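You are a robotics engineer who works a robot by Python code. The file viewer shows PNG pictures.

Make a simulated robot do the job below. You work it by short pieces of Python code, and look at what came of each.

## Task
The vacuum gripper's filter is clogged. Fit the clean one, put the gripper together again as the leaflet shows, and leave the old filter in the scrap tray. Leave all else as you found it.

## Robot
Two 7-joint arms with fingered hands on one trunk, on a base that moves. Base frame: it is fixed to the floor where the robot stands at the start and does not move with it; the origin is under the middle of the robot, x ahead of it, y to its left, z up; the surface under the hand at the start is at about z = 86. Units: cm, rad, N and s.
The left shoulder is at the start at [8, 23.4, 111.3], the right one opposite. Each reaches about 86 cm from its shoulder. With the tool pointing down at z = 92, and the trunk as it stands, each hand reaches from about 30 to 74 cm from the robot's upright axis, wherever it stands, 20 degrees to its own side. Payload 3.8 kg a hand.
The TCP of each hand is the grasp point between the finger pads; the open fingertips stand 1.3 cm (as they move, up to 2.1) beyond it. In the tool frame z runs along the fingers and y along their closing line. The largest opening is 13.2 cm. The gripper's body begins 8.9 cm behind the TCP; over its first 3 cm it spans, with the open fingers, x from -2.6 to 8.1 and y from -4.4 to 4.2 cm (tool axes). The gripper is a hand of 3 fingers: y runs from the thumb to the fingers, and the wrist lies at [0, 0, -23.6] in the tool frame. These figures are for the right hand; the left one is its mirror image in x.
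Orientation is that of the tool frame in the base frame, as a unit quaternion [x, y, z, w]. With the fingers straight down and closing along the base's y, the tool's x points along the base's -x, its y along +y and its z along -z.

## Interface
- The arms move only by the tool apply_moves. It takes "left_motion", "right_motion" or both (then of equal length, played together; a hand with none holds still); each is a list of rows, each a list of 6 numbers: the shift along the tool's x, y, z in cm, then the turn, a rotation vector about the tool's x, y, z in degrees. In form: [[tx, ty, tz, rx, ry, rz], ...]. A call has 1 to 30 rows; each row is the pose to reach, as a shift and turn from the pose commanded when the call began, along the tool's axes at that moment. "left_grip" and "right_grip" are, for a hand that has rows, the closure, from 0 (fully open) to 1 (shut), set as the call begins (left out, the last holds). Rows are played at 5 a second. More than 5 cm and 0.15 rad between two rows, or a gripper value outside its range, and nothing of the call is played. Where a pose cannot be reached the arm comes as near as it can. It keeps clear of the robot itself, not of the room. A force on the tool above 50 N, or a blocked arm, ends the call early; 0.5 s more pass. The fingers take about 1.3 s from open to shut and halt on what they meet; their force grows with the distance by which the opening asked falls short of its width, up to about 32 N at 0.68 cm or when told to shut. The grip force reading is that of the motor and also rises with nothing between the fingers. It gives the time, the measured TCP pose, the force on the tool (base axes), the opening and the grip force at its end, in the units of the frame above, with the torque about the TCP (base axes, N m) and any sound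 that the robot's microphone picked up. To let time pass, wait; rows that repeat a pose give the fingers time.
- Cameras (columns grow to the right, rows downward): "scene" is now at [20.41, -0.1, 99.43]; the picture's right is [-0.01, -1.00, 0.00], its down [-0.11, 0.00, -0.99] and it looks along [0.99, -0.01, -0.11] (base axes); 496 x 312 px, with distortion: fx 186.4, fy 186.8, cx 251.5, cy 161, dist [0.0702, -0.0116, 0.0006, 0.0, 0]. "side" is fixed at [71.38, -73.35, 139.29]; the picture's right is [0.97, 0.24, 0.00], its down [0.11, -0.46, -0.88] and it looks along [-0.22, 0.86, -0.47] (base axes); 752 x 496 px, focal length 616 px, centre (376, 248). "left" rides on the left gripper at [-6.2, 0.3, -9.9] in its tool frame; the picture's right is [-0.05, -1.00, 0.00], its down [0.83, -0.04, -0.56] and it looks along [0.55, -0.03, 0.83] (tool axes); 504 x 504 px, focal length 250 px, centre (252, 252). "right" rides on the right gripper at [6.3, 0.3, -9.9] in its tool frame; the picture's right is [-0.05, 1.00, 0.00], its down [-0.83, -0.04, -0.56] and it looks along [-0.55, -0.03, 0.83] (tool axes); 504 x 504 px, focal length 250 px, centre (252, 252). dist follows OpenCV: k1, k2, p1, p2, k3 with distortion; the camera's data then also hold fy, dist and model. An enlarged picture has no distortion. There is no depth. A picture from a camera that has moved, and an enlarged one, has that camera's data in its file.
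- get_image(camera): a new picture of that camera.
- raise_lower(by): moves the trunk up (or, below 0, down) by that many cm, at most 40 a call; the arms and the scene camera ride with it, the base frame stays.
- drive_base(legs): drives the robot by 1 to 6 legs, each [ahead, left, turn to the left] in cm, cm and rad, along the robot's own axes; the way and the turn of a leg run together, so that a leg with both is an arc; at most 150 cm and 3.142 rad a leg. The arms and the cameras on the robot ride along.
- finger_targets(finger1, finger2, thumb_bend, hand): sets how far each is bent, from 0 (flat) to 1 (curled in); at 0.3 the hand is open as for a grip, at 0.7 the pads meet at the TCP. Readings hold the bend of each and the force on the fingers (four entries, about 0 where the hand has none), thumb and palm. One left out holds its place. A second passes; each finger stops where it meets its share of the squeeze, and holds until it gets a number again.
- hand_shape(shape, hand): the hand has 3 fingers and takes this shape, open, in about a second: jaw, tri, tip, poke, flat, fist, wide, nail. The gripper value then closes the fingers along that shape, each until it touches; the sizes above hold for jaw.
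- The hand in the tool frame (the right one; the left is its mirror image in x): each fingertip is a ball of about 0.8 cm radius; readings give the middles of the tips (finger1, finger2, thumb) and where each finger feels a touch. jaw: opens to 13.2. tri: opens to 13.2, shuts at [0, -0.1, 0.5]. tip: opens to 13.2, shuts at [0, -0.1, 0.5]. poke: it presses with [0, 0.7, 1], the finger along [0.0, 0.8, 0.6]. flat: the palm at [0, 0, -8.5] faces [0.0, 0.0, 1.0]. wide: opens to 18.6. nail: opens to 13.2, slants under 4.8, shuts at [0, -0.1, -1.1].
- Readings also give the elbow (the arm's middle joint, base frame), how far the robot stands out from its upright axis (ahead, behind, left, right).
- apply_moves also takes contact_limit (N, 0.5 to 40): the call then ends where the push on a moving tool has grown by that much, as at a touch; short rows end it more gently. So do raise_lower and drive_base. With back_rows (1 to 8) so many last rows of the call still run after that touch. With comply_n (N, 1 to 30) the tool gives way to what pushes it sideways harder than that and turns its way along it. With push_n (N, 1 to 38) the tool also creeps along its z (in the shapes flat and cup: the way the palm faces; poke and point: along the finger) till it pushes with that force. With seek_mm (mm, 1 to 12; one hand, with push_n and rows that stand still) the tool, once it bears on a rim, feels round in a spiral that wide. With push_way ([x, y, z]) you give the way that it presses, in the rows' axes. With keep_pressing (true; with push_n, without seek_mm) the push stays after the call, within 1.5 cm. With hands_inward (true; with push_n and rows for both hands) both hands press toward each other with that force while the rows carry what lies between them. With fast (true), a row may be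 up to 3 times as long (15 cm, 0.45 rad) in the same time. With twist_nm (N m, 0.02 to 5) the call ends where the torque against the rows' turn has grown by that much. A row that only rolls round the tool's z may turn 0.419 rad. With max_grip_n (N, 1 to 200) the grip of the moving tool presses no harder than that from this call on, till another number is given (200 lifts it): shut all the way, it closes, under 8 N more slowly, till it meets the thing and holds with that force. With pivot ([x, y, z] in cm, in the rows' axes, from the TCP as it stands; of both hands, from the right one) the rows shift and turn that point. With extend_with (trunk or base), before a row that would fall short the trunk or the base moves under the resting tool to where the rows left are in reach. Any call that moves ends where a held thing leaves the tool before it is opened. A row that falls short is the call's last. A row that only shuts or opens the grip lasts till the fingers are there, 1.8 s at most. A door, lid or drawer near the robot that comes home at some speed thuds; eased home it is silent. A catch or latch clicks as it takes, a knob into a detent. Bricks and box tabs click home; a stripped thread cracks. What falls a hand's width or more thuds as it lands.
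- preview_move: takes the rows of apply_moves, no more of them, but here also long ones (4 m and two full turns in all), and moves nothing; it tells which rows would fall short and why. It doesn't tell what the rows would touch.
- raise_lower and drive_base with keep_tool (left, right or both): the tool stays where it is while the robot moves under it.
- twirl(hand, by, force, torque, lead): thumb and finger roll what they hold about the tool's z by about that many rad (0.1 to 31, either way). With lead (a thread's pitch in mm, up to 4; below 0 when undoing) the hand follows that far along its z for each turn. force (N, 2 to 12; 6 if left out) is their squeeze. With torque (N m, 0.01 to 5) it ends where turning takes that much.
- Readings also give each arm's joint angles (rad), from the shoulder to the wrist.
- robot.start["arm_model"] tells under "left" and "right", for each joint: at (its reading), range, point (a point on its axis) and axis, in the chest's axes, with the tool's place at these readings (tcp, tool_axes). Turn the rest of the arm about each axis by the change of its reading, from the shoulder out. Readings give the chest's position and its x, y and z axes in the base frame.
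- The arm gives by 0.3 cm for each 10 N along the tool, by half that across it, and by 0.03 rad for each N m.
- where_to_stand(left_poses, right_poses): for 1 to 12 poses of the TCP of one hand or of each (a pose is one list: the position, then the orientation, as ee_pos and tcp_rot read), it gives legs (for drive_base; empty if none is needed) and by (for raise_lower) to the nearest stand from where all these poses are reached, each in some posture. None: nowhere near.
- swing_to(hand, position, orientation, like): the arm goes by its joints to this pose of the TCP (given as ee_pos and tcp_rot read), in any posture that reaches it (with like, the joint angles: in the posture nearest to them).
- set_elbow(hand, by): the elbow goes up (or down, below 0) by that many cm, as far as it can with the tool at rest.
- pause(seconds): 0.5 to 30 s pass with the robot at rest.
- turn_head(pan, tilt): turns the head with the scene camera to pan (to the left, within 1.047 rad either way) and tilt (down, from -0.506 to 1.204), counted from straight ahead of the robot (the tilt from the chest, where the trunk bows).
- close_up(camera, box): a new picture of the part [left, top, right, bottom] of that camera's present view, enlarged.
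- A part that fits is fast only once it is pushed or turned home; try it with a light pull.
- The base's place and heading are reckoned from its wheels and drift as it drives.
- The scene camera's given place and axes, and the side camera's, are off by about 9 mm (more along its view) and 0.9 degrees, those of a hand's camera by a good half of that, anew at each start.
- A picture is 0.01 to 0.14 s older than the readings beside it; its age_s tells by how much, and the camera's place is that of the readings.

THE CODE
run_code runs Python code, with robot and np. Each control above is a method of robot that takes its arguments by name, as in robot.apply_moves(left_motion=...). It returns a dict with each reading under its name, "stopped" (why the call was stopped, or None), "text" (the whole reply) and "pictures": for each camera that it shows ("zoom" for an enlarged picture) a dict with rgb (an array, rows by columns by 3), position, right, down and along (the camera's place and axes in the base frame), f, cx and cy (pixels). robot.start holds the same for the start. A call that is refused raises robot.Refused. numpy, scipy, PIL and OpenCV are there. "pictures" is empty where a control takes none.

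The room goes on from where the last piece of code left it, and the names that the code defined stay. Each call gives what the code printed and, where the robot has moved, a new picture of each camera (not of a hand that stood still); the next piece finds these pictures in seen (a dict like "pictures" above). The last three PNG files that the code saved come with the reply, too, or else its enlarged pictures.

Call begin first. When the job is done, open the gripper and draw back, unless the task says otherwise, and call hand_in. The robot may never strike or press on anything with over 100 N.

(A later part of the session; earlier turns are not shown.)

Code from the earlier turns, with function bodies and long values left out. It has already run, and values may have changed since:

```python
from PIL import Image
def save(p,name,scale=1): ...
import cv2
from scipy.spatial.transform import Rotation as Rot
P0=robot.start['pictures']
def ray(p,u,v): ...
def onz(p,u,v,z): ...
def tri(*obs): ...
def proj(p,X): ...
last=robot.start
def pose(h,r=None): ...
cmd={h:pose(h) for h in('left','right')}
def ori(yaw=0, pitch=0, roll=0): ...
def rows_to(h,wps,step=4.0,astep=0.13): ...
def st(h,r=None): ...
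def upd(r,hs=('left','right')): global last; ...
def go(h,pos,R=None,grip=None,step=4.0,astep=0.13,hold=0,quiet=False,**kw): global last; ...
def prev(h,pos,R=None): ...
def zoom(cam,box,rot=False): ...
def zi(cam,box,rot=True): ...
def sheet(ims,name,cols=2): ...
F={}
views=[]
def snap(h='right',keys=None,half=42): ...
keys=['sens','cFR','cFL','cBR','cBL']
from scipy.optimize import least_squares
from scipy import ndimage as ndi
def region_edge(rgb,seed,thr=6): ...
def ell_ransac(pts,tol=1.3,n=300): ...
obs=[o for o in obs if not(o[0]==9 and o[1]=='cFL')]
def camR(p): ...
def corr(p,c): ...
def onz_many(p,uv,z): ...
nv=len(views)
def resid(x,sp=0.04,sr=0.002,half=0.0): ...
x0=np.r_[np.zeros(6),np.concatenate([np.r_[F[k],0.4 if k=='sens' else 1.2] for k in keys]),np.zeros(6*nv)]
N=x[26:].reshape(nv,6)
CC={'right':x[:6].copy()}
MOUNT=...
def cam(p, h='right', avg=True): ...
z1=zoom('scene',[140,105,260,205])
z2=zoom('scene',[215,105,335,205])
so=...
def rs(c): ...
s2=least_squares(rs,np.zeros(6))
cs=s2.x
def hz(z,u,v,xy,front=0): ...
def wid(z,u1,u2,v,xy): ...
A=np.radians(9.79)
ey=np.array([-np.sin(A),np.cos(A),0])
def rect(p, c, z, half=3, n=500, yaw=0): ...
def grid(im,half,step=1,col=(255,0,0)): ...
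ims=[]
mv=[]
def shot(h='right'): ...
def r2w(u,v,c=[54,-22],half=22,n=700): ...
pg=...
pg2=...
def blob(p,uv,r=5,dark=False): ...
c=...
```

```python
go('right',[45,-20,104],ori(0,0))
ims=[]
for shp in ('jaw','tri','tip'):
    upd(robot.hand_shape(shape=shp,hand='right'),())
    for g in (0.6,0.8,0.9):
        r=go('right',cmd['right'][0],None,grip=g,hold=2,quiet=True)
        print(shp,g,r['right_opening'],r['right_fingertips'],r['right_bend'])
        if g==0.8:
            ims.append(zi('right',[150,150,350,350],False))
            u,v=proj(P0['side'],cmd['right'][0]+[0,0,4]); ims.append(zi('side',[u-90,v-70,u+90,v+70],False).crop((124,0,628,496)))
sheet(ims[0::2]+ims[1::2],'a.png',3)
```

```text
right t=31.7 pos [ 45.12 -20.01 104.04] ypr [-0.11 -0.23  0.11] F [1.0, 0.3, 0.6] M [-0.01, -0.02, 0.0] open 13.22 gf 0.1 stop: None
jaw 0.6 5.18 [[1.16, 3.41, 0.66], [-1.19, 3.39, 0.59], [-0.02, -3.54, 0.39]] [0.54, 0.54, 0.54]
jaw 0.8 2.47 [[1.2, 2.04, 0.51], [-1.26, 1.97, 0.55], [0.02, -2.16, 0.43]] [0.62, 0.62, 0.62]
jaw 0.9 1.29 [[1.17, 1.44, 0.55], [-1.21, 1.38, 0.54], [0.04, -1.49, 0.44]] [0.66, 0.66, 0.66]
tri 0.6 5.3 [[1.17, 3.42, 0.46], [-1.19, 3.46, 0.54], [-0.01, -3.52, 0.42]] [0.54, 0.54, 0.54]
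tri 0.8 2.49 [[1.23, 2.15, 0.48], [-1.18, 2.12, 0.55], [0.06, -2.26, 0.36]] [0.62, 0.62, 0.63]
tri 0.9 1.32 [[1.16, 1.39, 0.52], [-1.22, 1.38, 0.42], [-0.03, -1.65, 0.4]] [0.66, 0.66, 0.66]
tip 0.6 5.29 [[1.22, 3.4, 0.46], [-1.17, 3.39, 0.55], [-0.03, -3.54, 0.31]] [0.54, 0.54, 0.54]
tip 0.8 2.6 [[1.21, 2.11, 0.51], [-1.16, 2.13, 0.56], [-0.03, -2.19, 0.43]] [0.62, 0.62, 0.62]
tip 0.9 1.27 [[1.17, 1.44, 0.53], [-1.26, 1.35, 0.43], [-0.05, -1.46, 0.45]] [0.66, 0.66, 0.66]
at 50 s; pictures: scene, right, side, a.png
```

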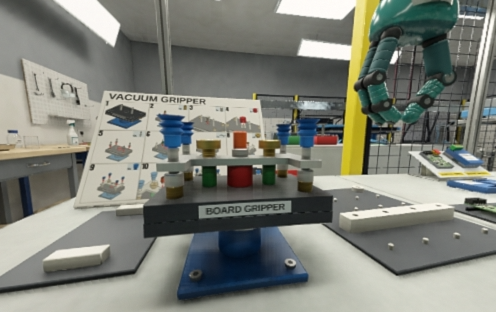

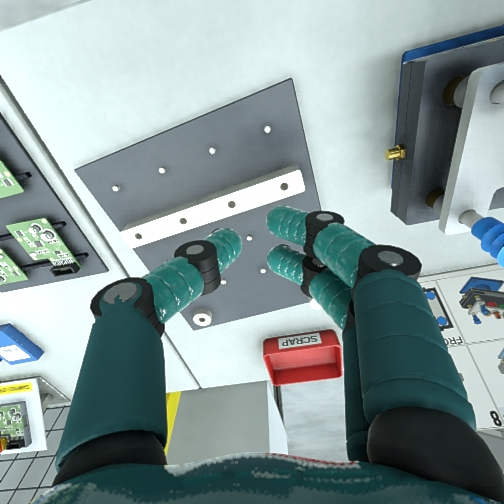

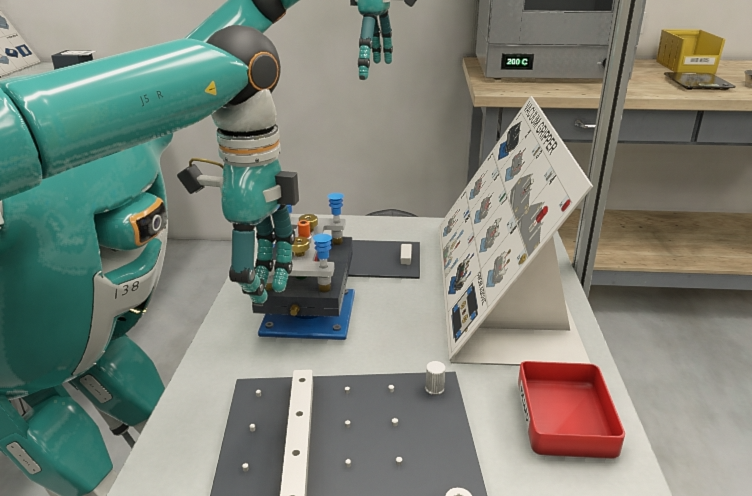

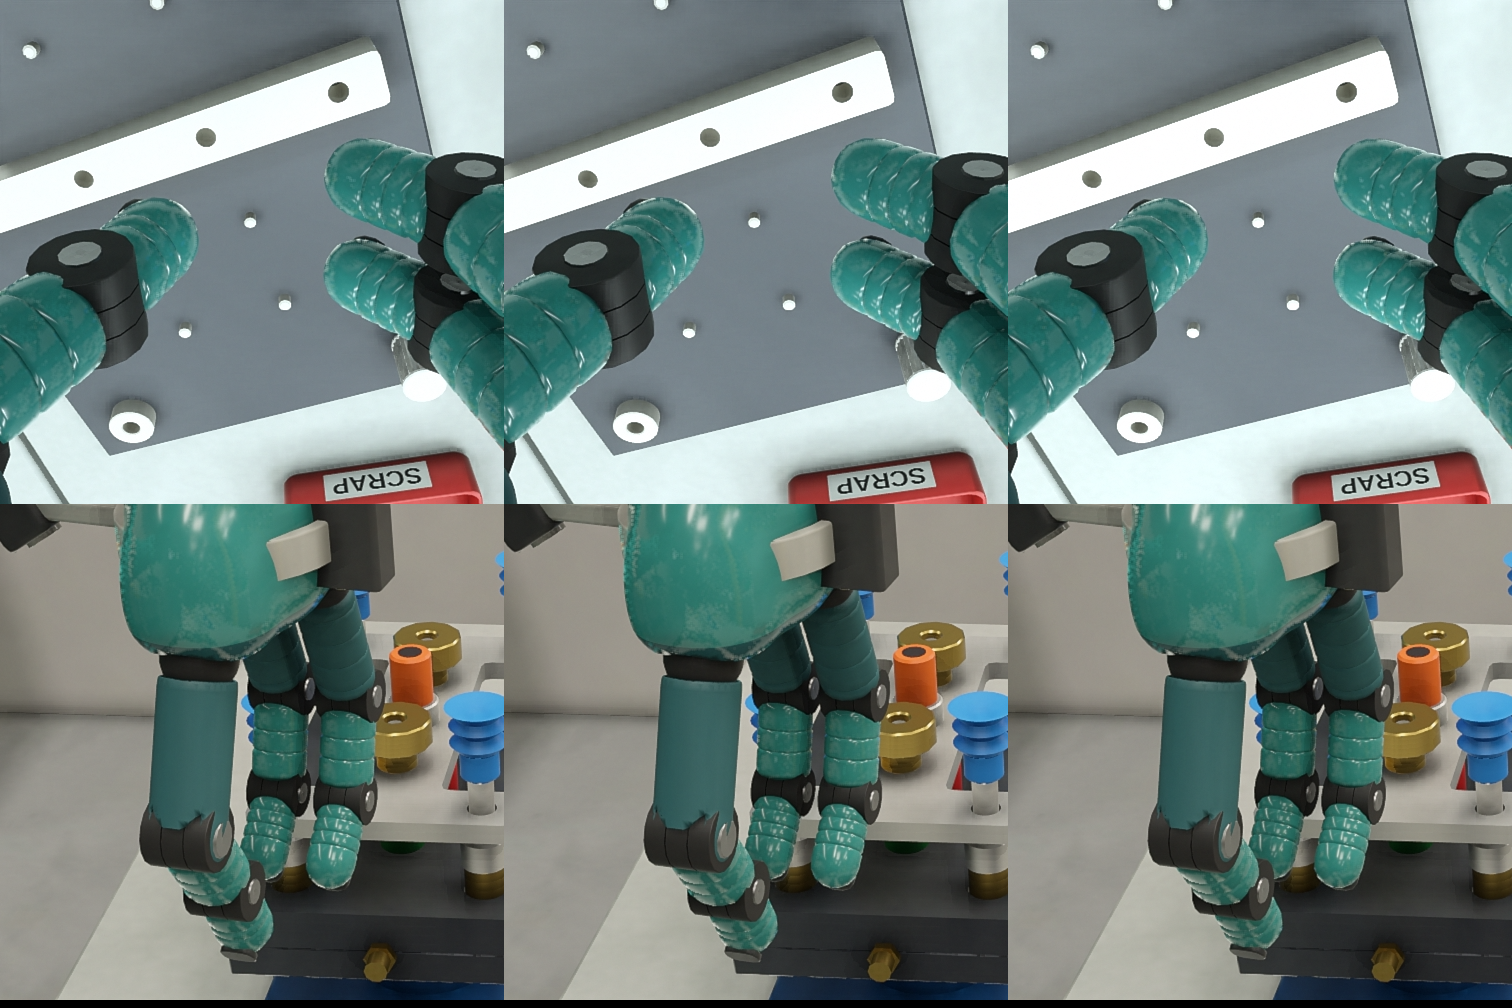

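```python
cp=[([42,1,113],ori(0,0)),([40,-3,111],ori(40,0)),([43,0,113],ori(80,0)),([43,2,112],ori(-35,0)),([42,1,112],ori(-70,0)),([36,0,112],ori(0,-15)),([46,0,112],ori(0,15)),([41,-3,113],ori(0,0,20)),([41,4,113],ori(0,0,-20)),([36,-8,112],ori(20,0))]
def at(p,t,R,h='right'):
    q=dict(p);q['position']=np.array(t,float)+R.apply(MOUNT[h][0]);M=(R*MOUNT[h][1]).as_matrix();q['right'],q['down'],q['along']=M[:,0],M[:,1],M[:,2];return q
obs0=obs
obs=[(i,k,at(z,*cp[i]),e,inl) for i,k,z,e,inl in obs0]
s=least_squares(lambda x:resid(x,0.03,0.001),x0,loss='soft_l1');x2=s.x
np.set_printoptions(precision=3)
cov=np.linalg.inv(s.jac.T@s.jac);sd=np.sqrt(np.diag(cov))
print('c',x2[:3],np.degrees(x2[3:6]),'sd',sd[:3],np.degrees(sd[3:6]))
print(x2[6:26].reshape(5,4))
N2=x2[26:].reshape(nv,6);print(np.c_[N2[:,:3],np.degrees(N2[:,3:])])
print('rms',np.sqrt(np.mean(s.fun[:-6*nv-6]**2))*0.03)
np.set_printoptions(precision=2)
```

```text
c [-0.182 -0.052 -0.816] [ 0.104  0.169 -0.366] sd [0.045 0.054 0.079] [0.088 0.111 0.149]
[[ 41.809   1.091 101.631   0.491]
 [ 39.337  -6.461 102.831   1.241]
 [ 36.821   7.279 102.834   1.24 ]
 [ 46.799  -5.099 102.835   1.243]
 [ 44.28    8.647 102.83    1.241]]
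[[ 0.004  0.045 -0.039 -0.038  0.132 -0.043]
 [ 0.028  0.005 -0.047 -0.047  0.071 -0.005]
 [-0.058 -0.025  0.053  0.099 -0.005 -0.087]
 [-0.006 -0.018  0.035  0.018 -0.059  0.168]
 [ 0.002  0.013  0.    -0.018 -0.028  0.121]
 [ 0.008  0.018  0.011 -0.03   0.008 -0.067]
 [ 0.012  0.01  -0.001 -0.011  0.013 -0.   ]
 [-0.011 -0.039 -0.081  0.072 -0.057  0.15 ]
 [-0.025  0.027 -0.011 -0.057 -0.014 -0.223]
 [ 0.019 -0.106  0.069  0.126  0.008  0.027]]
rms 0.007569788452222516
at 50 s; pictures: none, as the robot has not moved
```

```python
def avgcam(p,t,R,h='right'):
    a=at(p,t,R,h);q=dict(p);q['position']=(a['position']+p['position'])/2
    M=Rot.concatenate([camR(a),camR(p)]).mean().as_matrix();q['right'],q['down'],q['along']=M[:,0],M[:,1],M[:,2];return q
obs=[(i,k,avgcam(z,*views[i]['pose']),e,inl) for i,k,z,e,inl in obs0]
s=least_squares(lambda x:resid(x,0.04,0.001),x0,loss='soft_l1');x3=s.x
np.set_printoptions(precision=3)
cov=np.linalg.inv(s.jac.T@s.jac);sd=np.sqrt(np.diag(cov))
print('c',x3[:3],np.degrees(x3[3:6]),'sd',sd[:3],np.degrees(sd[3:6]))
print(x3[6:26].reshape(5,4))
N3=x3[26:].reshape(nv,6);print(np.c_[N3[:,:3],np.degrees(N3[:,3:])].std(0))
print('rms',np.sqrt(np.mean(s.fun[:-6*nv-6]**2))*0.03)
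np.set_printoptions(precision=2)
CC['right']=x3[:6].copy()
for k,P in zip(keys,x3[6:26].reshape(5,4)): F[k]=P[:3].copy()
upd(robot.hand_shape(shape='tip',hand='right'),())
go('right',[45,-20,108],ori(10,0),grip=0.66)
Y=ori(9.8,0)
def tcp_for(c,z,R,off=0.2):
    return np.array([c[0],c[1],z])-R.apply([0,off,0])
go('right',tcp_for(F['cFR'],106,Y),Y,hold=2)
def overlay(p,pts=[],circles=[],h='right',balls=True):
    im=p['rgb'].copy()
    for X in pts:
        u,v=proj(p,X); cv2.drawMarker(im,(int(round(u)),int(round(v))),(255,0,0),cv2.MARKER_CROSS,10,1)
    for X,r in circles:
        P=np.array([proj(p,np.array(X)+[r*np.cos(a),r*np.sin(a),0]) for a in np.linspace(0,2*np.pi,40)])
        cv2.polylines(im,[np.round(P*16).astype(np.int32)],True,(255,0,255),1,cv2.LINE_AA,4)
    if balls:
        t,R=pose(h)
        for b in last[h+'_fingertips']:
            X=t+R.apply(b);u,v=proj(p,X);rad=0.8*p['f']/((X-p['position'])@p['along'])
            cv2.circle(im,(int(u),int(v)),int(rad),(255,255,0),1,cv2.LINE_AA)
    return Image.fromarray(im)
def hz_(h='right',X=None,half=70):
    t,R=pose(h); X=t if X is None else X
    u,v=proj(corr(at({'f':250.2,'cx':252,'cy':252},t,R,h),CC[h]),X)
    u=np.clip(u,half,504-half);v=np.clip(v,half,504-half)
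    return cam(zoom(h,[u-half,v-half,u+half,v+half]),h)
p=hz_(half=110); overlay(p,[F['cFR']],[(F['cFR'],1.24)]).resize((1008,1008)).save('a.png')
```

```text
c [-0.067 -0.008 -0.742] [ 0.151 -0.062  0.068] sd [0.045 0.054 0.092] [0.074 0.108 0.151]
[[ 41.884   1.155 101.795   0.49 ]
 [ 39.355  -6.352 102.982   1.237]
 [ 36.967   7.366 103.005   1.236]
 [ 46.805  -5.059 102.983   1.239]
 [ 44.412   8.661 103.001   1.237]]
[0.02  0.036 0.029 0.019 0.013 0.027]
rms 0.0062211622959635155
right t=51.8 pos [ 44.97 -20.04 108.1 ] ypr [9.87 0.09 0.24] F [0.2, 0.9, -0.4] M [0.02, 0.02, -0.02] open 8.77 gf 0.1 stop: None
right t=53.3 pos [ 39.53  -6.5  105.93] ypr [9.64 0.23 0.02] F [-0.3, -0.6, -0.5] M [0.04, 0.01, -0.04] open 4.52 gf 0.0 stop: None
at 53 s; pictures: scene, right, side, a.png
```

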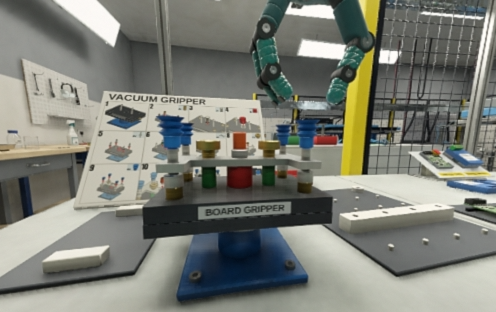

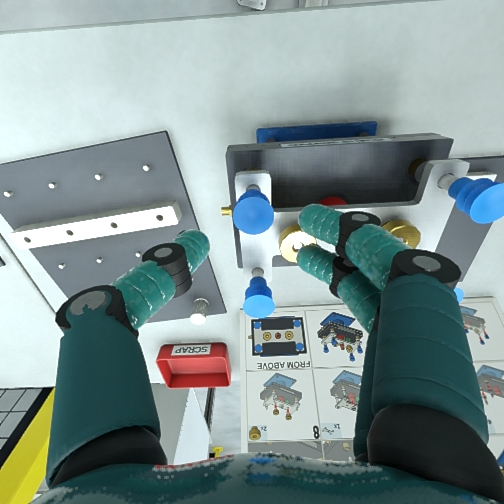

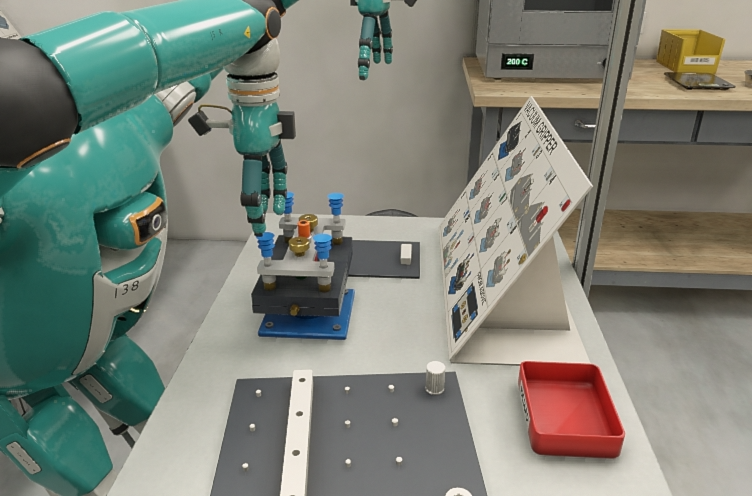

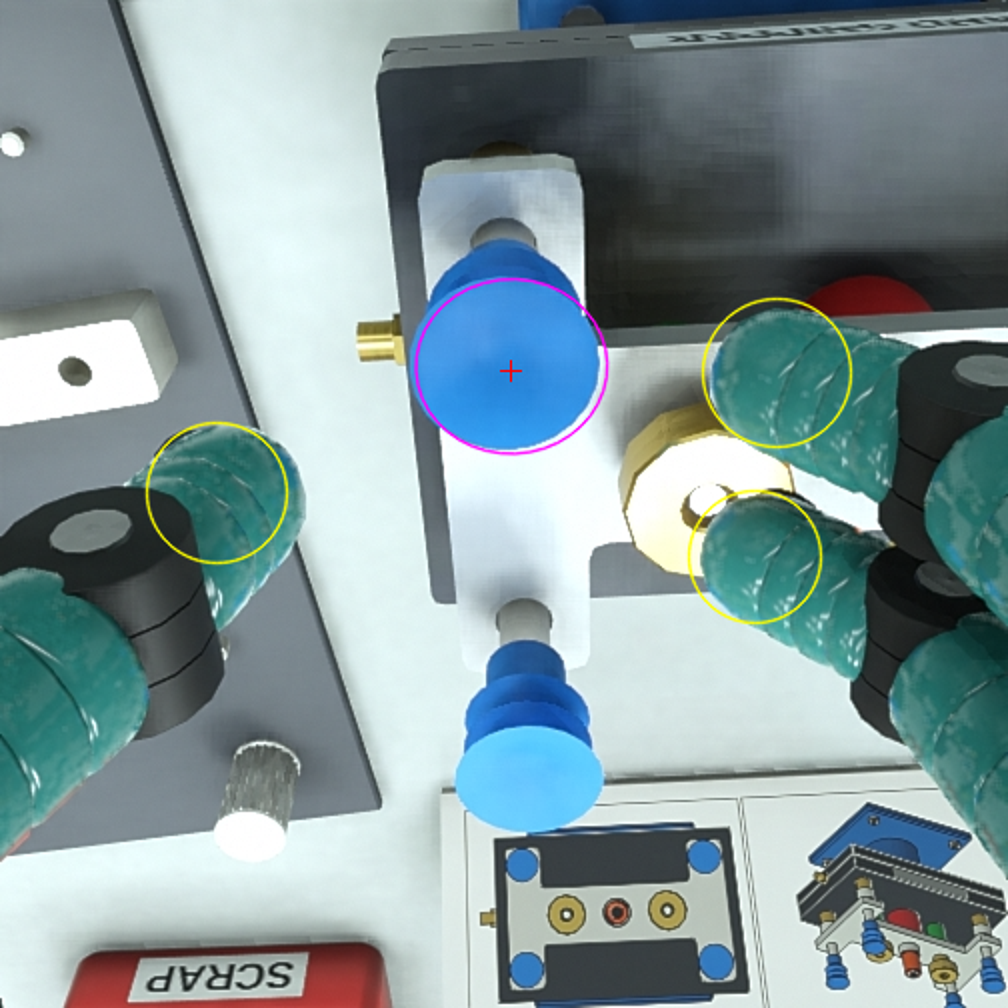

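```python
def gr(h,g,n=None,hold=2,quiet=False):
    kw={'max_grip_n':n} if n else {}
    r=go(h,cmd[h][0],None,grip=g,hold=hold,quiet=True,**kw)
    if not quiet:
        st(h); print('   tips',r[h+'_fingertips'],r[h+'_finger forces'])
    return r
def sz(X,half=(30,24)):
    p=robot.get_image(camera='scene')['pictures']['scene'];u,v=proj(corr(p,CC['scene']),X)
    u=np.clip(u,half[0],496-half[0]);v=np.clip(v,half[1],312-half[1])
    return zoom('scene',[u-half[0],v-half[1],u+half[0],v+half[1]])
def sdz(X,half=(63,42)):
    u,v=proj(P0['side'],X);u=np.clip(u,half[0],752-half[0]);v=np.clip(v,half[1],496-half[1])
    return zoom('side',[u-half[0],v-half[1],u+half[0],v+half[1]])
def look(X=None,h='right',name='a.png',half=70,pts=[],circles=[]):
    X=pose(h)[0] if X is None else np.array(X)
    a=hz_(h,X,half);b=sz(X,(56,35));c=sdz(X)
    S=Image.new('RGB',(1500,820));S.paste(overlay(a,pts,circles,h,False).resize((748,748)),(0,0));S.paste(Image.fromarray(b['rgb']).resize((752,473)),(748,0));S.paste(Image.fromarray(c['rgb']).crop((0,75,752,422)),(748,473));S.save(name)
    return a,b,c
go('right',tcp_for(F['cFR'],102.37,Y),Y,step=1.0,hold=1)
r=gr('right',1.0,12)
print(r['text'])
look();
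```

```text
right t=54.5 pos [ 39.51  -6.68 102.34] ypr [9.64 0.23 0.02] F [-0.1, -0.2, 0.3] M [0.01, -0.03, 0.0] open 4.52 gf 0.0 stop: None
right t=56.5 pos [ 39.5   -6.7  102.36] ypr [9.64 0.23 0.02] F [1.2, 0.2, 0.3] M [0.02, 0.02, -0.02] open 1.45 gf 8.5 stop: None
   tips [[1.19, 1.57, 0.54], [-1.23, 1.45, 0.53], [-0.01, -1.6, 0.44]] [4.0, 3.4, 0.0, 0.0, 7.3, 0.0]
time: 56.5
left_ee_pos: [41.98, 41.9, 115.91]
left_tcp_rot: [0.0, 1.0, 0.0, -0.001]
left_ft_force: [-0.1, -0.7, 0.1]
left_mean force: [0.08, 0.06, 0.13]
left_moment: [0.0, -0.02, -0.01]
left_opening: 13.19
left_grip_force: 0.1
left_shape: jaw
left_bend: [0.3, 0.3, 0.3]
left_finger forces: [0.0, 0.0, 0.0, 0.0, 0.1, 0.0]
left_fingertips: [[-1.2, 7.43, 0.47], [1.14, 7.35, 0.53], [-0.05, -7.47, 0.39]]
left_joint angles: [2.791, 1.712, -1.843, 1.585, -1.136, 2.005, -1.121]
left_elbow: [16.84, 51.03, 125.83]
right_ee_pos: [39.5, -6.7, 102.36]
right_tcp_rot: [-0.084, 0.996, 0.0, -0.002]
right_ft_force: [1.2, 0.2, 0.3]
right_mean force: [-0.17, 0.01, 0.18]
right_moment: [0.02, 0.02, -0.02]
right_opening: 1.45
right_grip_force: 8.5
right_shape: tip
right_bend: [0.65, 0.66, 0.66]
right_finger forces: [4.0, 3.4, 0.0, 0.0, 7.3, 0.0]
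right_fingertips: [[1.19, 1.57, 0.54], [-1.23, 1.45, 0.53], [-0.01, -1.6, 0.44]]
right_touch: [[0.67, 1.21, 0.46], [-0.74, 0.97, 0.5], [0.14, -0.9, 0.39]]
right_joint angles: [2.347, 1.021, -1.415, 1.998, 2.039, -1.532, -0.264]
right_elbow: [34.0, -36.16, 125.53]
right joints allow a turn about the tool's z of: [3.491, -2.793]
trunk travel left (down, up): [-40.0, 8.2]
robot x, y, heading: [0.53, 0.22, -0.0]
stands out: [50.7, 28.0, 58.0, 42.0]
chest position: [3.31, -0.03, 110.26]
chest axes: [[0.9153, 0.0, -0.4027], [0.0, 1.0, 0.0], [0.4027, 0.0, 0.9153]]
head pan, tilt: [-0.009, 0.11]
at 57 s; pictures: scene, right, side, a.png
```

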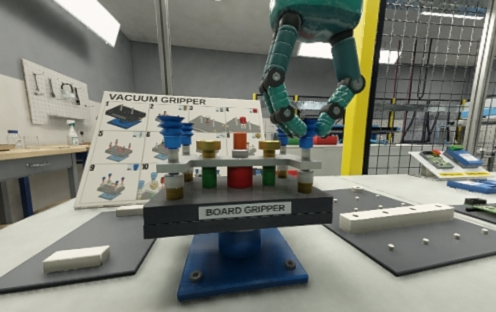

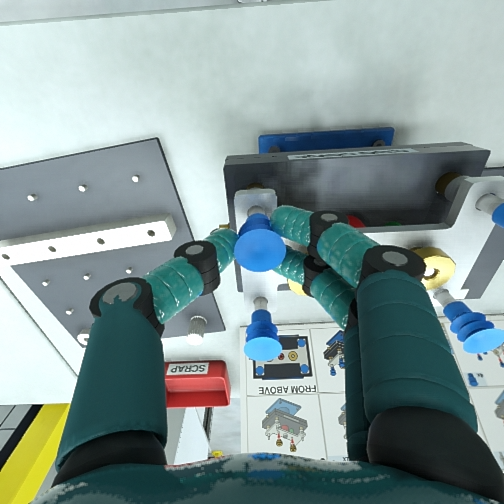

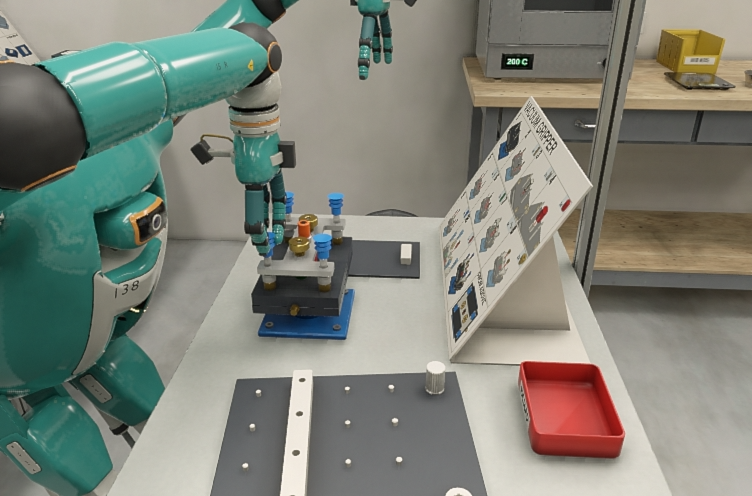

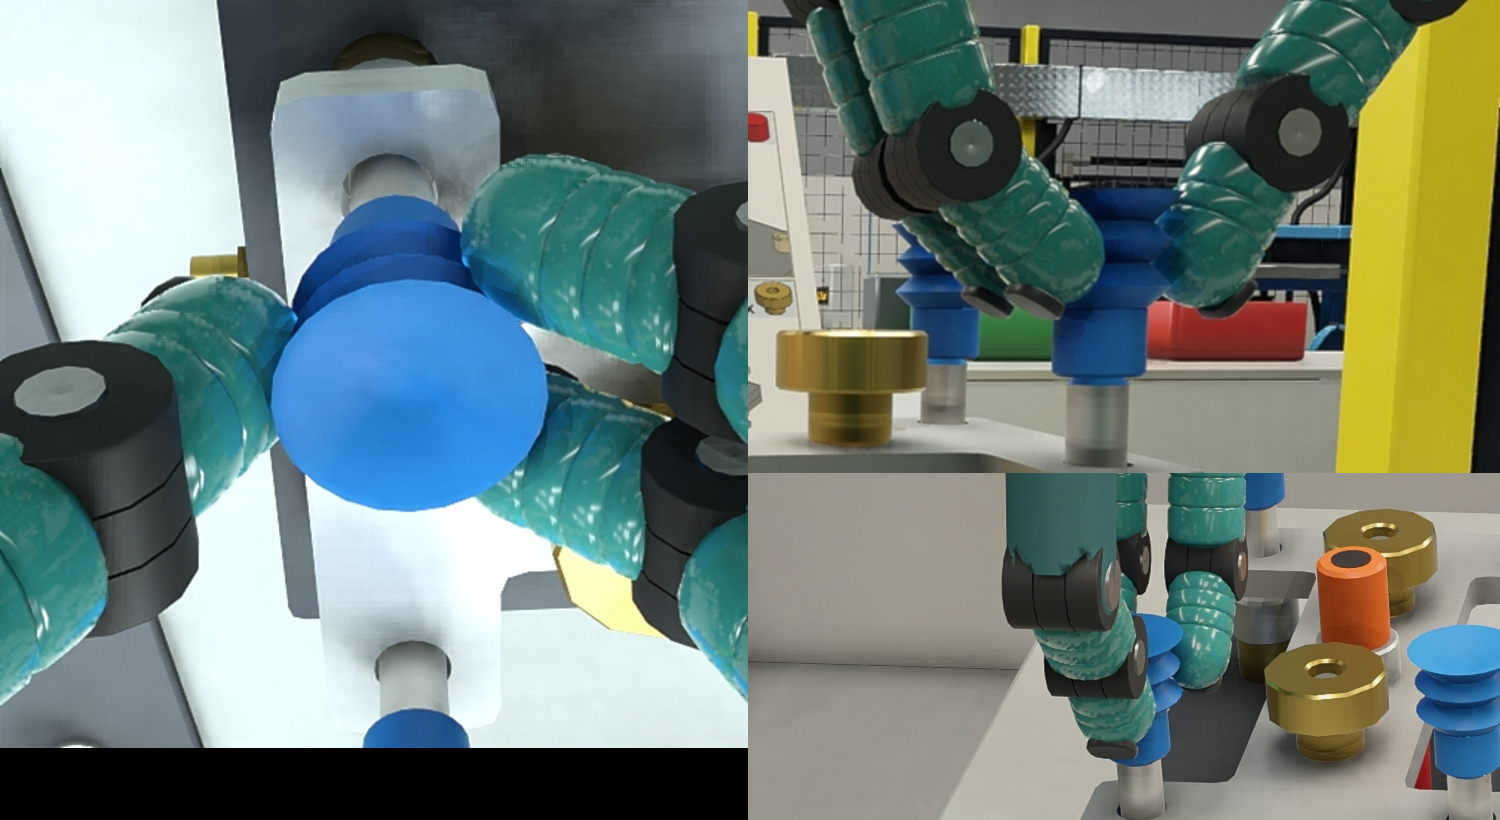

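```python
def mf(h='right'): return np.array(last.get(h+'_mean force',last[h+'_ft_force']),float)
def creep(h,dz,n,lim=15,hold=2,d=None):
    for i in range(n):
        v=np.array([0,0,dz]) if d is None else np.array(d)
        r=go(h,cmd[h][0]+v,None,hold=hold,quiet=True)
        f=mf(h); snd=[l for l in r['text'].split('\n') if 'sound' in l or 'heard' in l]
        print('  z cmd %.2f'%cmd[h][0][2],pose(h)[0],'F',f,'op',r[h+'_opening'],'gf',r[h+'_grip_force'],r['stopped'] or '',snd or '')
        if r['stopped'] or np.linalg.norm(f)>lim: return False
    return True
creep('right',0.2,8)
look();
```

```text
z cmd 102.57 [ 39.35  -6.47 102.64] F [-0.42  0.34 -0.41] op 1.44 gf 10.3  
  z cmd 102.77 [ 39.48  -6.54 102.76] F [ 0.36 -0.08 -1.23] op 1.4 gf 11.8  
  z cmd 102.97 [ 39.5   -6.56 102.8 ] F [ 0.4   0.05 -4.55] op 1.39 gf 12.0  
  z cmd 103.17 [ 39.41  -6.53 103.26] F [ 0.14  0.39 -0.2 ] op 1.4 gf 12.1  ['heard: pop']
  z cmd 103.37 [ 39.42  -6.69 103.53] F [-0.09 -0.04  0.08] op 1.4 gf 12.0  
  z cmd 103.57 [ 39.45  -6.52 103.62] F [ 0.18  0.   -0.25] op 1.4 gf 11.8  
  z cmd 103.77 [ 39.42  -6.56 103.93] F [-0.46  0.68  0.14] op 1.4 gf 11.9  
  z cmd 103.97 [ 39.49  -6.62 104.  ] F [ 0.11 -0.16 -0.29] op 1.4 gf 12.1
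at 62 s; pictures: scene, right, side, a.png
```

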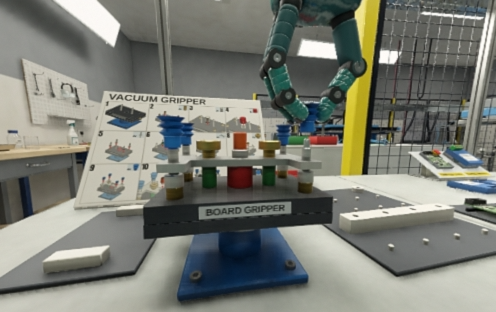

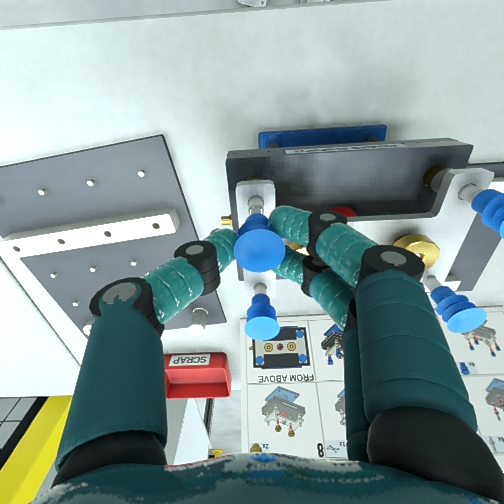

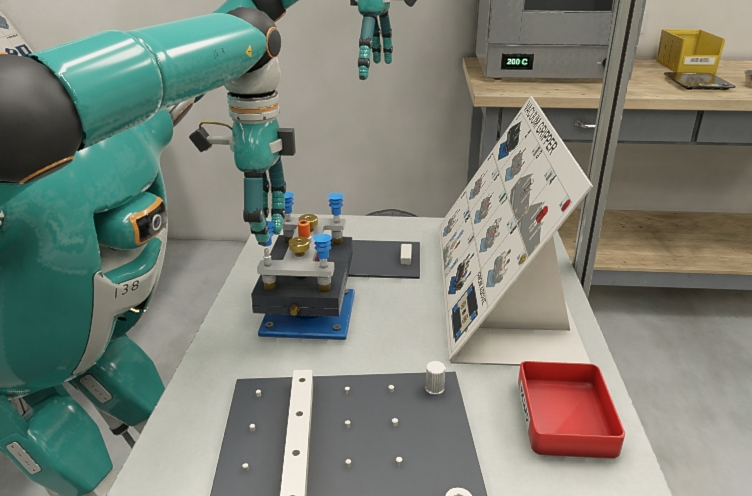

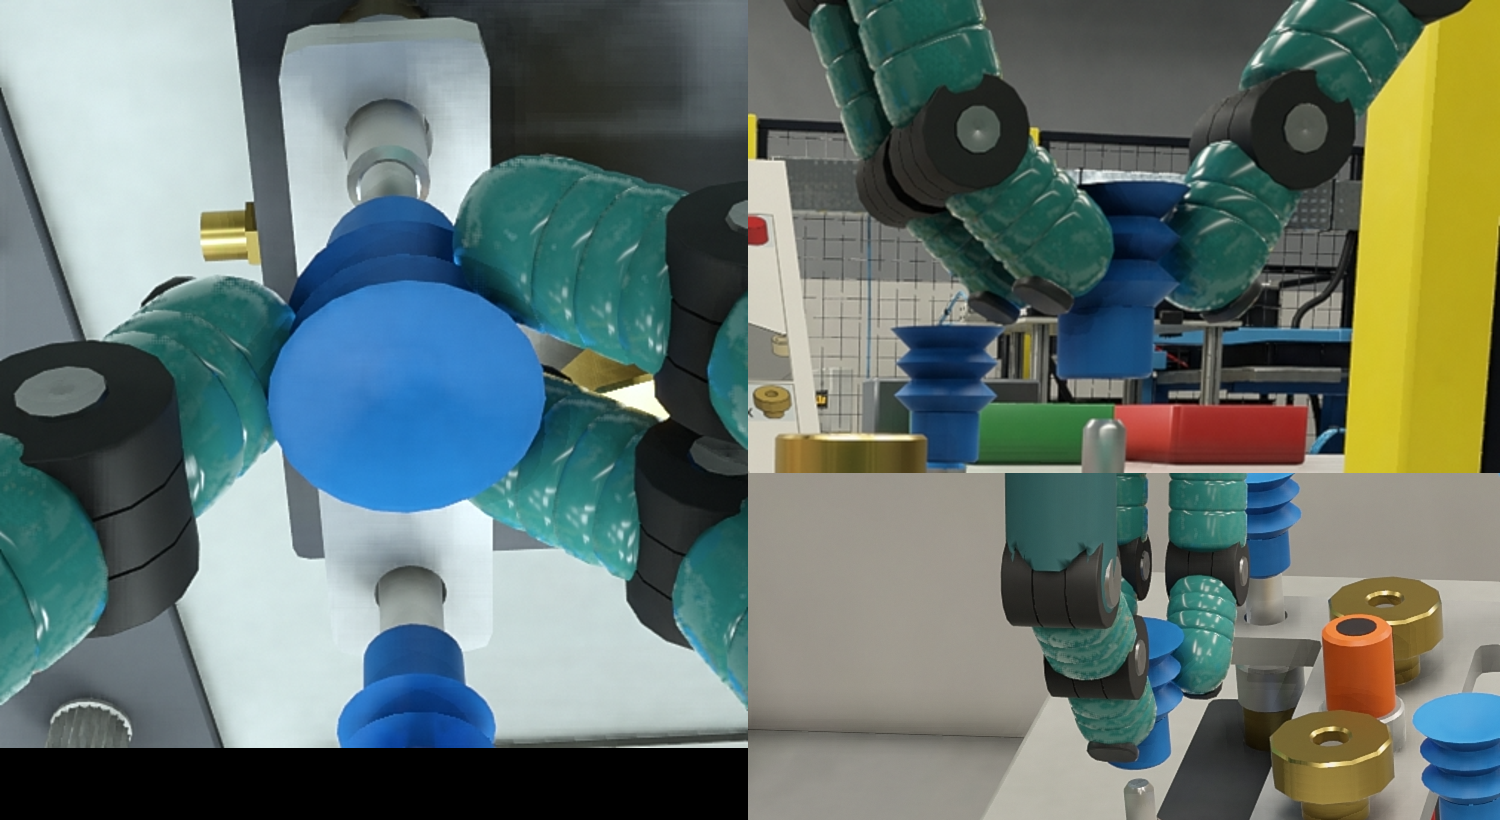

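```python
def fit_circle(p,X,r=None,zfix=None,thr=4,seed=None):
    # horizontal circle seen in p round X; either radius or height is known
    sd_=proj(p,X) if seed is None else seed
    pts=region_edge(p['rgb'],sd_,thr); e,inl=ell_ransac(pts)
    def f(y):
        z=zfix if zfix is not None else y[2]; rr=r if zfix is None else y[2]
        w=onz_many(p,inl,z); return np.hypot(w[:,0]-y[0],w[:,1]-y[1])-rr
    s=least_squares(f,[X[0],X[1],X[2] if zfix is None else (r or 0.5)],loss='soft_l1',f_scale=0.02)
    y=s.x
    return (np.array([y[0],y[1],y[2] if zfix is None else zfix]), (r if zfix is None else y[2]), len(inl))
def white_top(p,X,r,z):
    im=rect(p,X,z,0.9,181); g=im.astype(float).min(2)
    m=g>(g.max()*0.8+np.median(g)*0.2); lab,n=ndi.label(m)
    cs_=ndi.center_of_mass(m,lab,range(1,n+1)); ss=ndi.sum(m,lab,range(1,n+1))
    j=min([j for j in range(n) if ss[j]>200],key=lambda j:np.hypot(cs_[j][0]-90,cs_[j][1]-90))
    return np.array([X[0]+(90-cs_[j][0])*0.01,X[1]+(90-cs_[j][1])*0.01,z]),np.sqrt(ss[j]/np.pi)*0.01
def held_cup(h='right'):
    t,R=pose(h); X=t+R.apply([0,0.2,-0.62]); p=hz_(h,X,42)
    c,_,n=fit_circle(p,X,r=1.237)
    # into the tool frame through the camera (free of pose noise)
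    q=corr(at(p,[0,0,0],Rot.identity(),h),CC[h]); loc=q['position']+camR(q).apply(camR(p).inv().apply(c-p['position']))
    return c,loc,n
print(held_cup())
go('right',cmd['right'][0]+[0,0,3],None)
go('right',[50,-14.5,106],Y)
go('right',tcp_for(F['c0'],91.8,Y),Y,hold=2)
c,loc,n=held_cup();print(c,loc,n)
p=hz_('right',F['c0'],42); pk=white_top(p,F['c0'],0.3,87.28);print(pk,F['c0'],'cup-peg',c-pk[0])
look(pts=[pk[0]]);
```

```text
(array([ 39.37,  -6.34, 104.64]), array([ 0.01,  0.28, -0.52]), 81)
right t=62.8 pos [ 39.47  -6.52 107.12] ypr [9.64 0.23 0.02] F [-0.8, 0.6, 0.4] M [0.02, -0.03, 0.01] open 1.4 gf 11.8 stop: None
right t=64.1 pos [ 49.95 -14.45 106.11] ypr [9.76 0.33 0.14] F [-0.4, -0.2, 0.6] M [-0.01, -0.02, -0.02] open 1.4 gf 11.6 stop: None
right t=65.4 pos [ 52.71 -15.67  91.92] ypr [9.64 0.11 0.01] F [-0.4, 0.0, -0.4] M [-0.02, 0.01, -0.01] open 1.41 gf 11.8 stop: None
[ 52.53 -15.33  92.55] [ 0.01  0.29 -0.55] 82
(array([ 52.83, -15.24,  87.28]), np.float64(0.15159806655254443)) [ 52.84 -15.32  87.26] cup-peg [-0.3  -0.09  5.27]
at 65 s; pictures: scene, right, side, a.png
```

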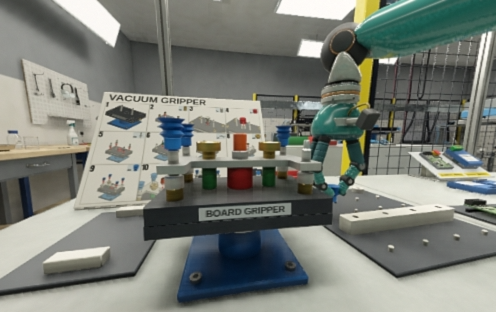

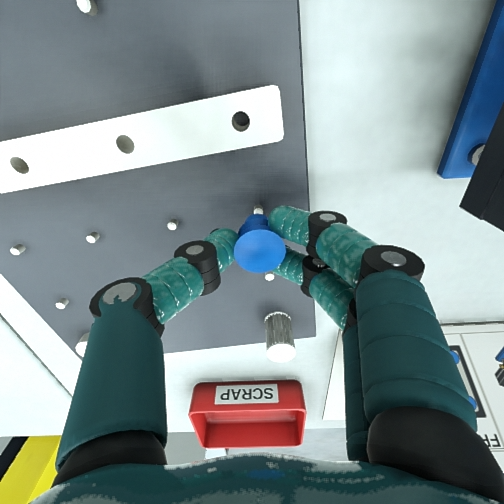

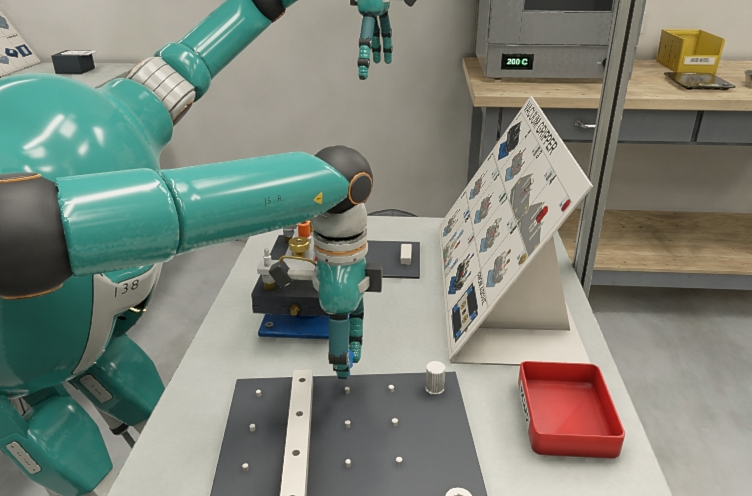

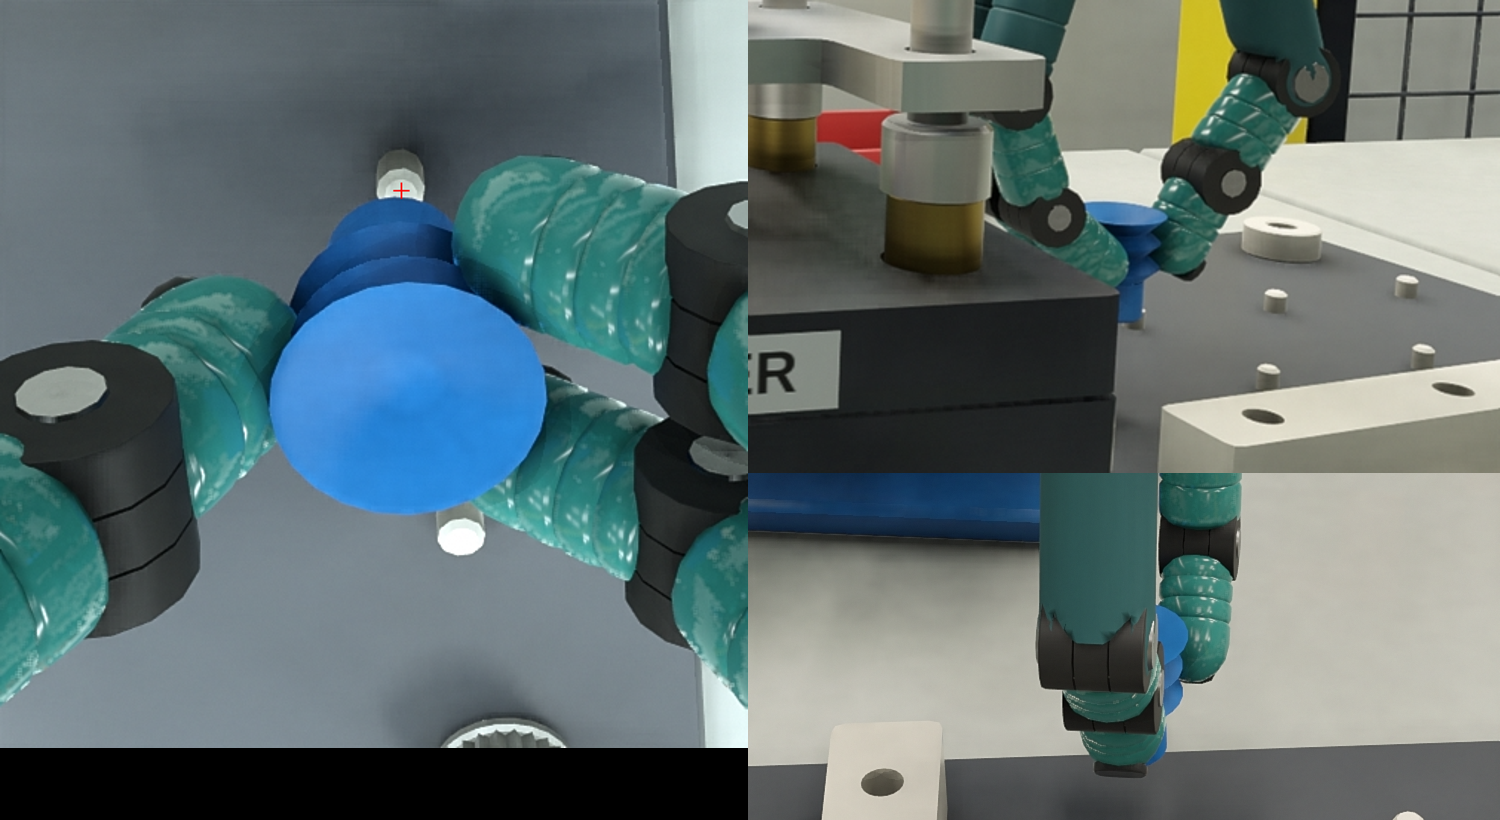

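```python
last=robot.pause(seconds=1.0); st('right'); print(cmd['right'][0])
c,loc,n=held_cup();print(c,loc,n)
for k in ('c0','c1','c2','d0','a0'):
    try:
        p=hz_('right',F[k],42); print(k,white_top(p,F[k],0.3,87.28),F[k])
    except Exception as e: print(k,e)
raw=robot.get_image(camera='right')['pictures']['right']; t,R=pose('right'); print(raw['position']-R.apply(MOUNT['right'][0]),t)
ims=[Image.fromarray(grid(rect(hz_('right',F[k],42),F[k],87.28,1.5,400),1.5,0.5)) for k in ('c0','c1','d0')]
sheet(ims,'a.png',3)
```

```text
right t=66.4 pos [ 52.73 -15.67  91.95] ypr [9.64 0.11 0.01] F [-0.1, 0.2, 0.4] M [-0.01, -0.06, -0.01] open 1.45 gf 11.4 stop: None
[ 52.88 -15.51  91.8 ]
[ 52.53 -15.35  92.62] [ 0.04  0.28 -0.58] 82
c0 (array([ 52.85, -15.22,  87.28]), np.float64(0.165356642513047)) [ 52.84 -15.32  87.26]
c1 (array([ 54.61, -20.99,  87.28]), np.float64(0.2330314712285761)) [ 54.56 -21.04  87.28]
c2 (array([ 56.25, -26.71,  87.28]), np.float64(0.28158656333067855)) [ 56.27 -26.77  87.27]
d0 (array([ 58.23, -13.66,  87.28]), np.float64(0.2962935480389161)) [ 58.2  -13.73  87.29]
a0 min() iterable argument is empty
[ 52.49 -15.57  92.12] [ 52.73 -15.67  91.95]
at 66 s; pictures: scene, side, a.png
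```

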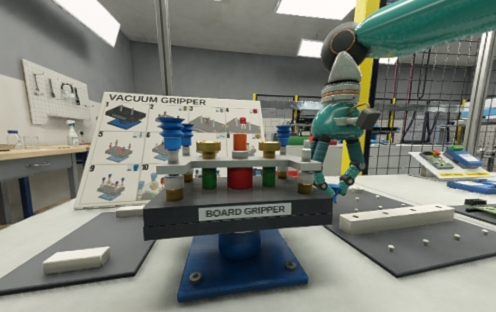

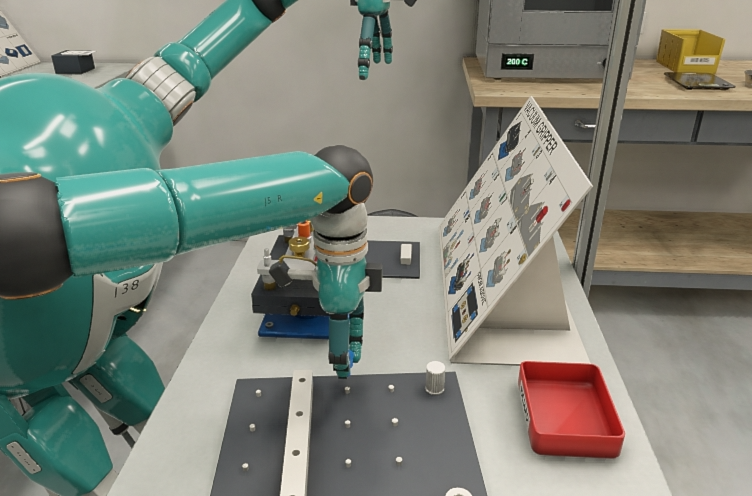

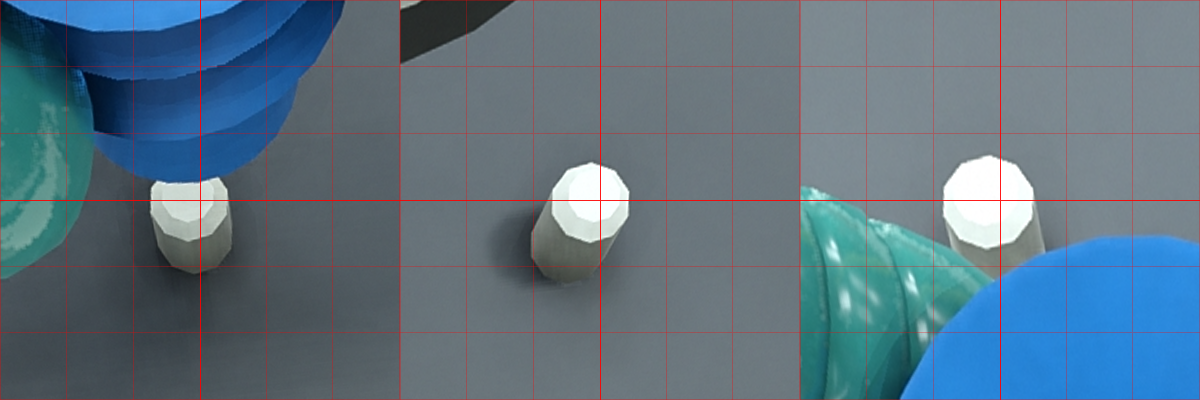

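```python
def mv_(h,d,hold=2,step=4.0,**kw): return go(h,cmd[h][0]+np.array(d,float),None,hold=hold,step=step,quiet=True,**kw)
def pegoff(keys_,h='right'):
    o=[]
    for k in keys_:
        try:
            p=hz_(h,F[k],42); w,r=white_top(p,F[k],0.3,87.28)
            if 0.17<r<0.36 and np.linalg.norm((w-F[k])[:2])<0.5: o.append((w-F[k])*[1,1,0])
        except Exception as e: pass
    return np.mean(o,0),np.array(o)
def cuperr(k,others):
    c,loc,n=held_cup(); off,o=pegoff(others); e=(c-F[k]-off); print('cup-peg',e,'n',n,len(o),'loc',loc,'cmd',cmd['right'][0],'meas',pose('right')[0]); return e
mv_('right',[0.3,0.1,-1.5]); e=cuperr('c0',['c1','c2','d0'])
mv_('right',[-e[0],-e[1],-0.5]); e=cuperr('c0',['c1','c2','d0'])
look();
```

```text
cup-peg [0.16 0.06 3.73] n 79 3 loc [ 0.04  0.28 -0.58] cmd [ 53.18 -15.41  90.3 ] meas [ 53.18 -15.39  90.29]
cup-peg [-0.09 -0.04  3.28] n 83 3 loc [ 0.04  0.28 -0.58] cmd [ 53.02 -15.47  89.8 ] meas [ 52.94 -15.49  89.9 ]
at 68 s; pictures: scene, right, side, a.png
```

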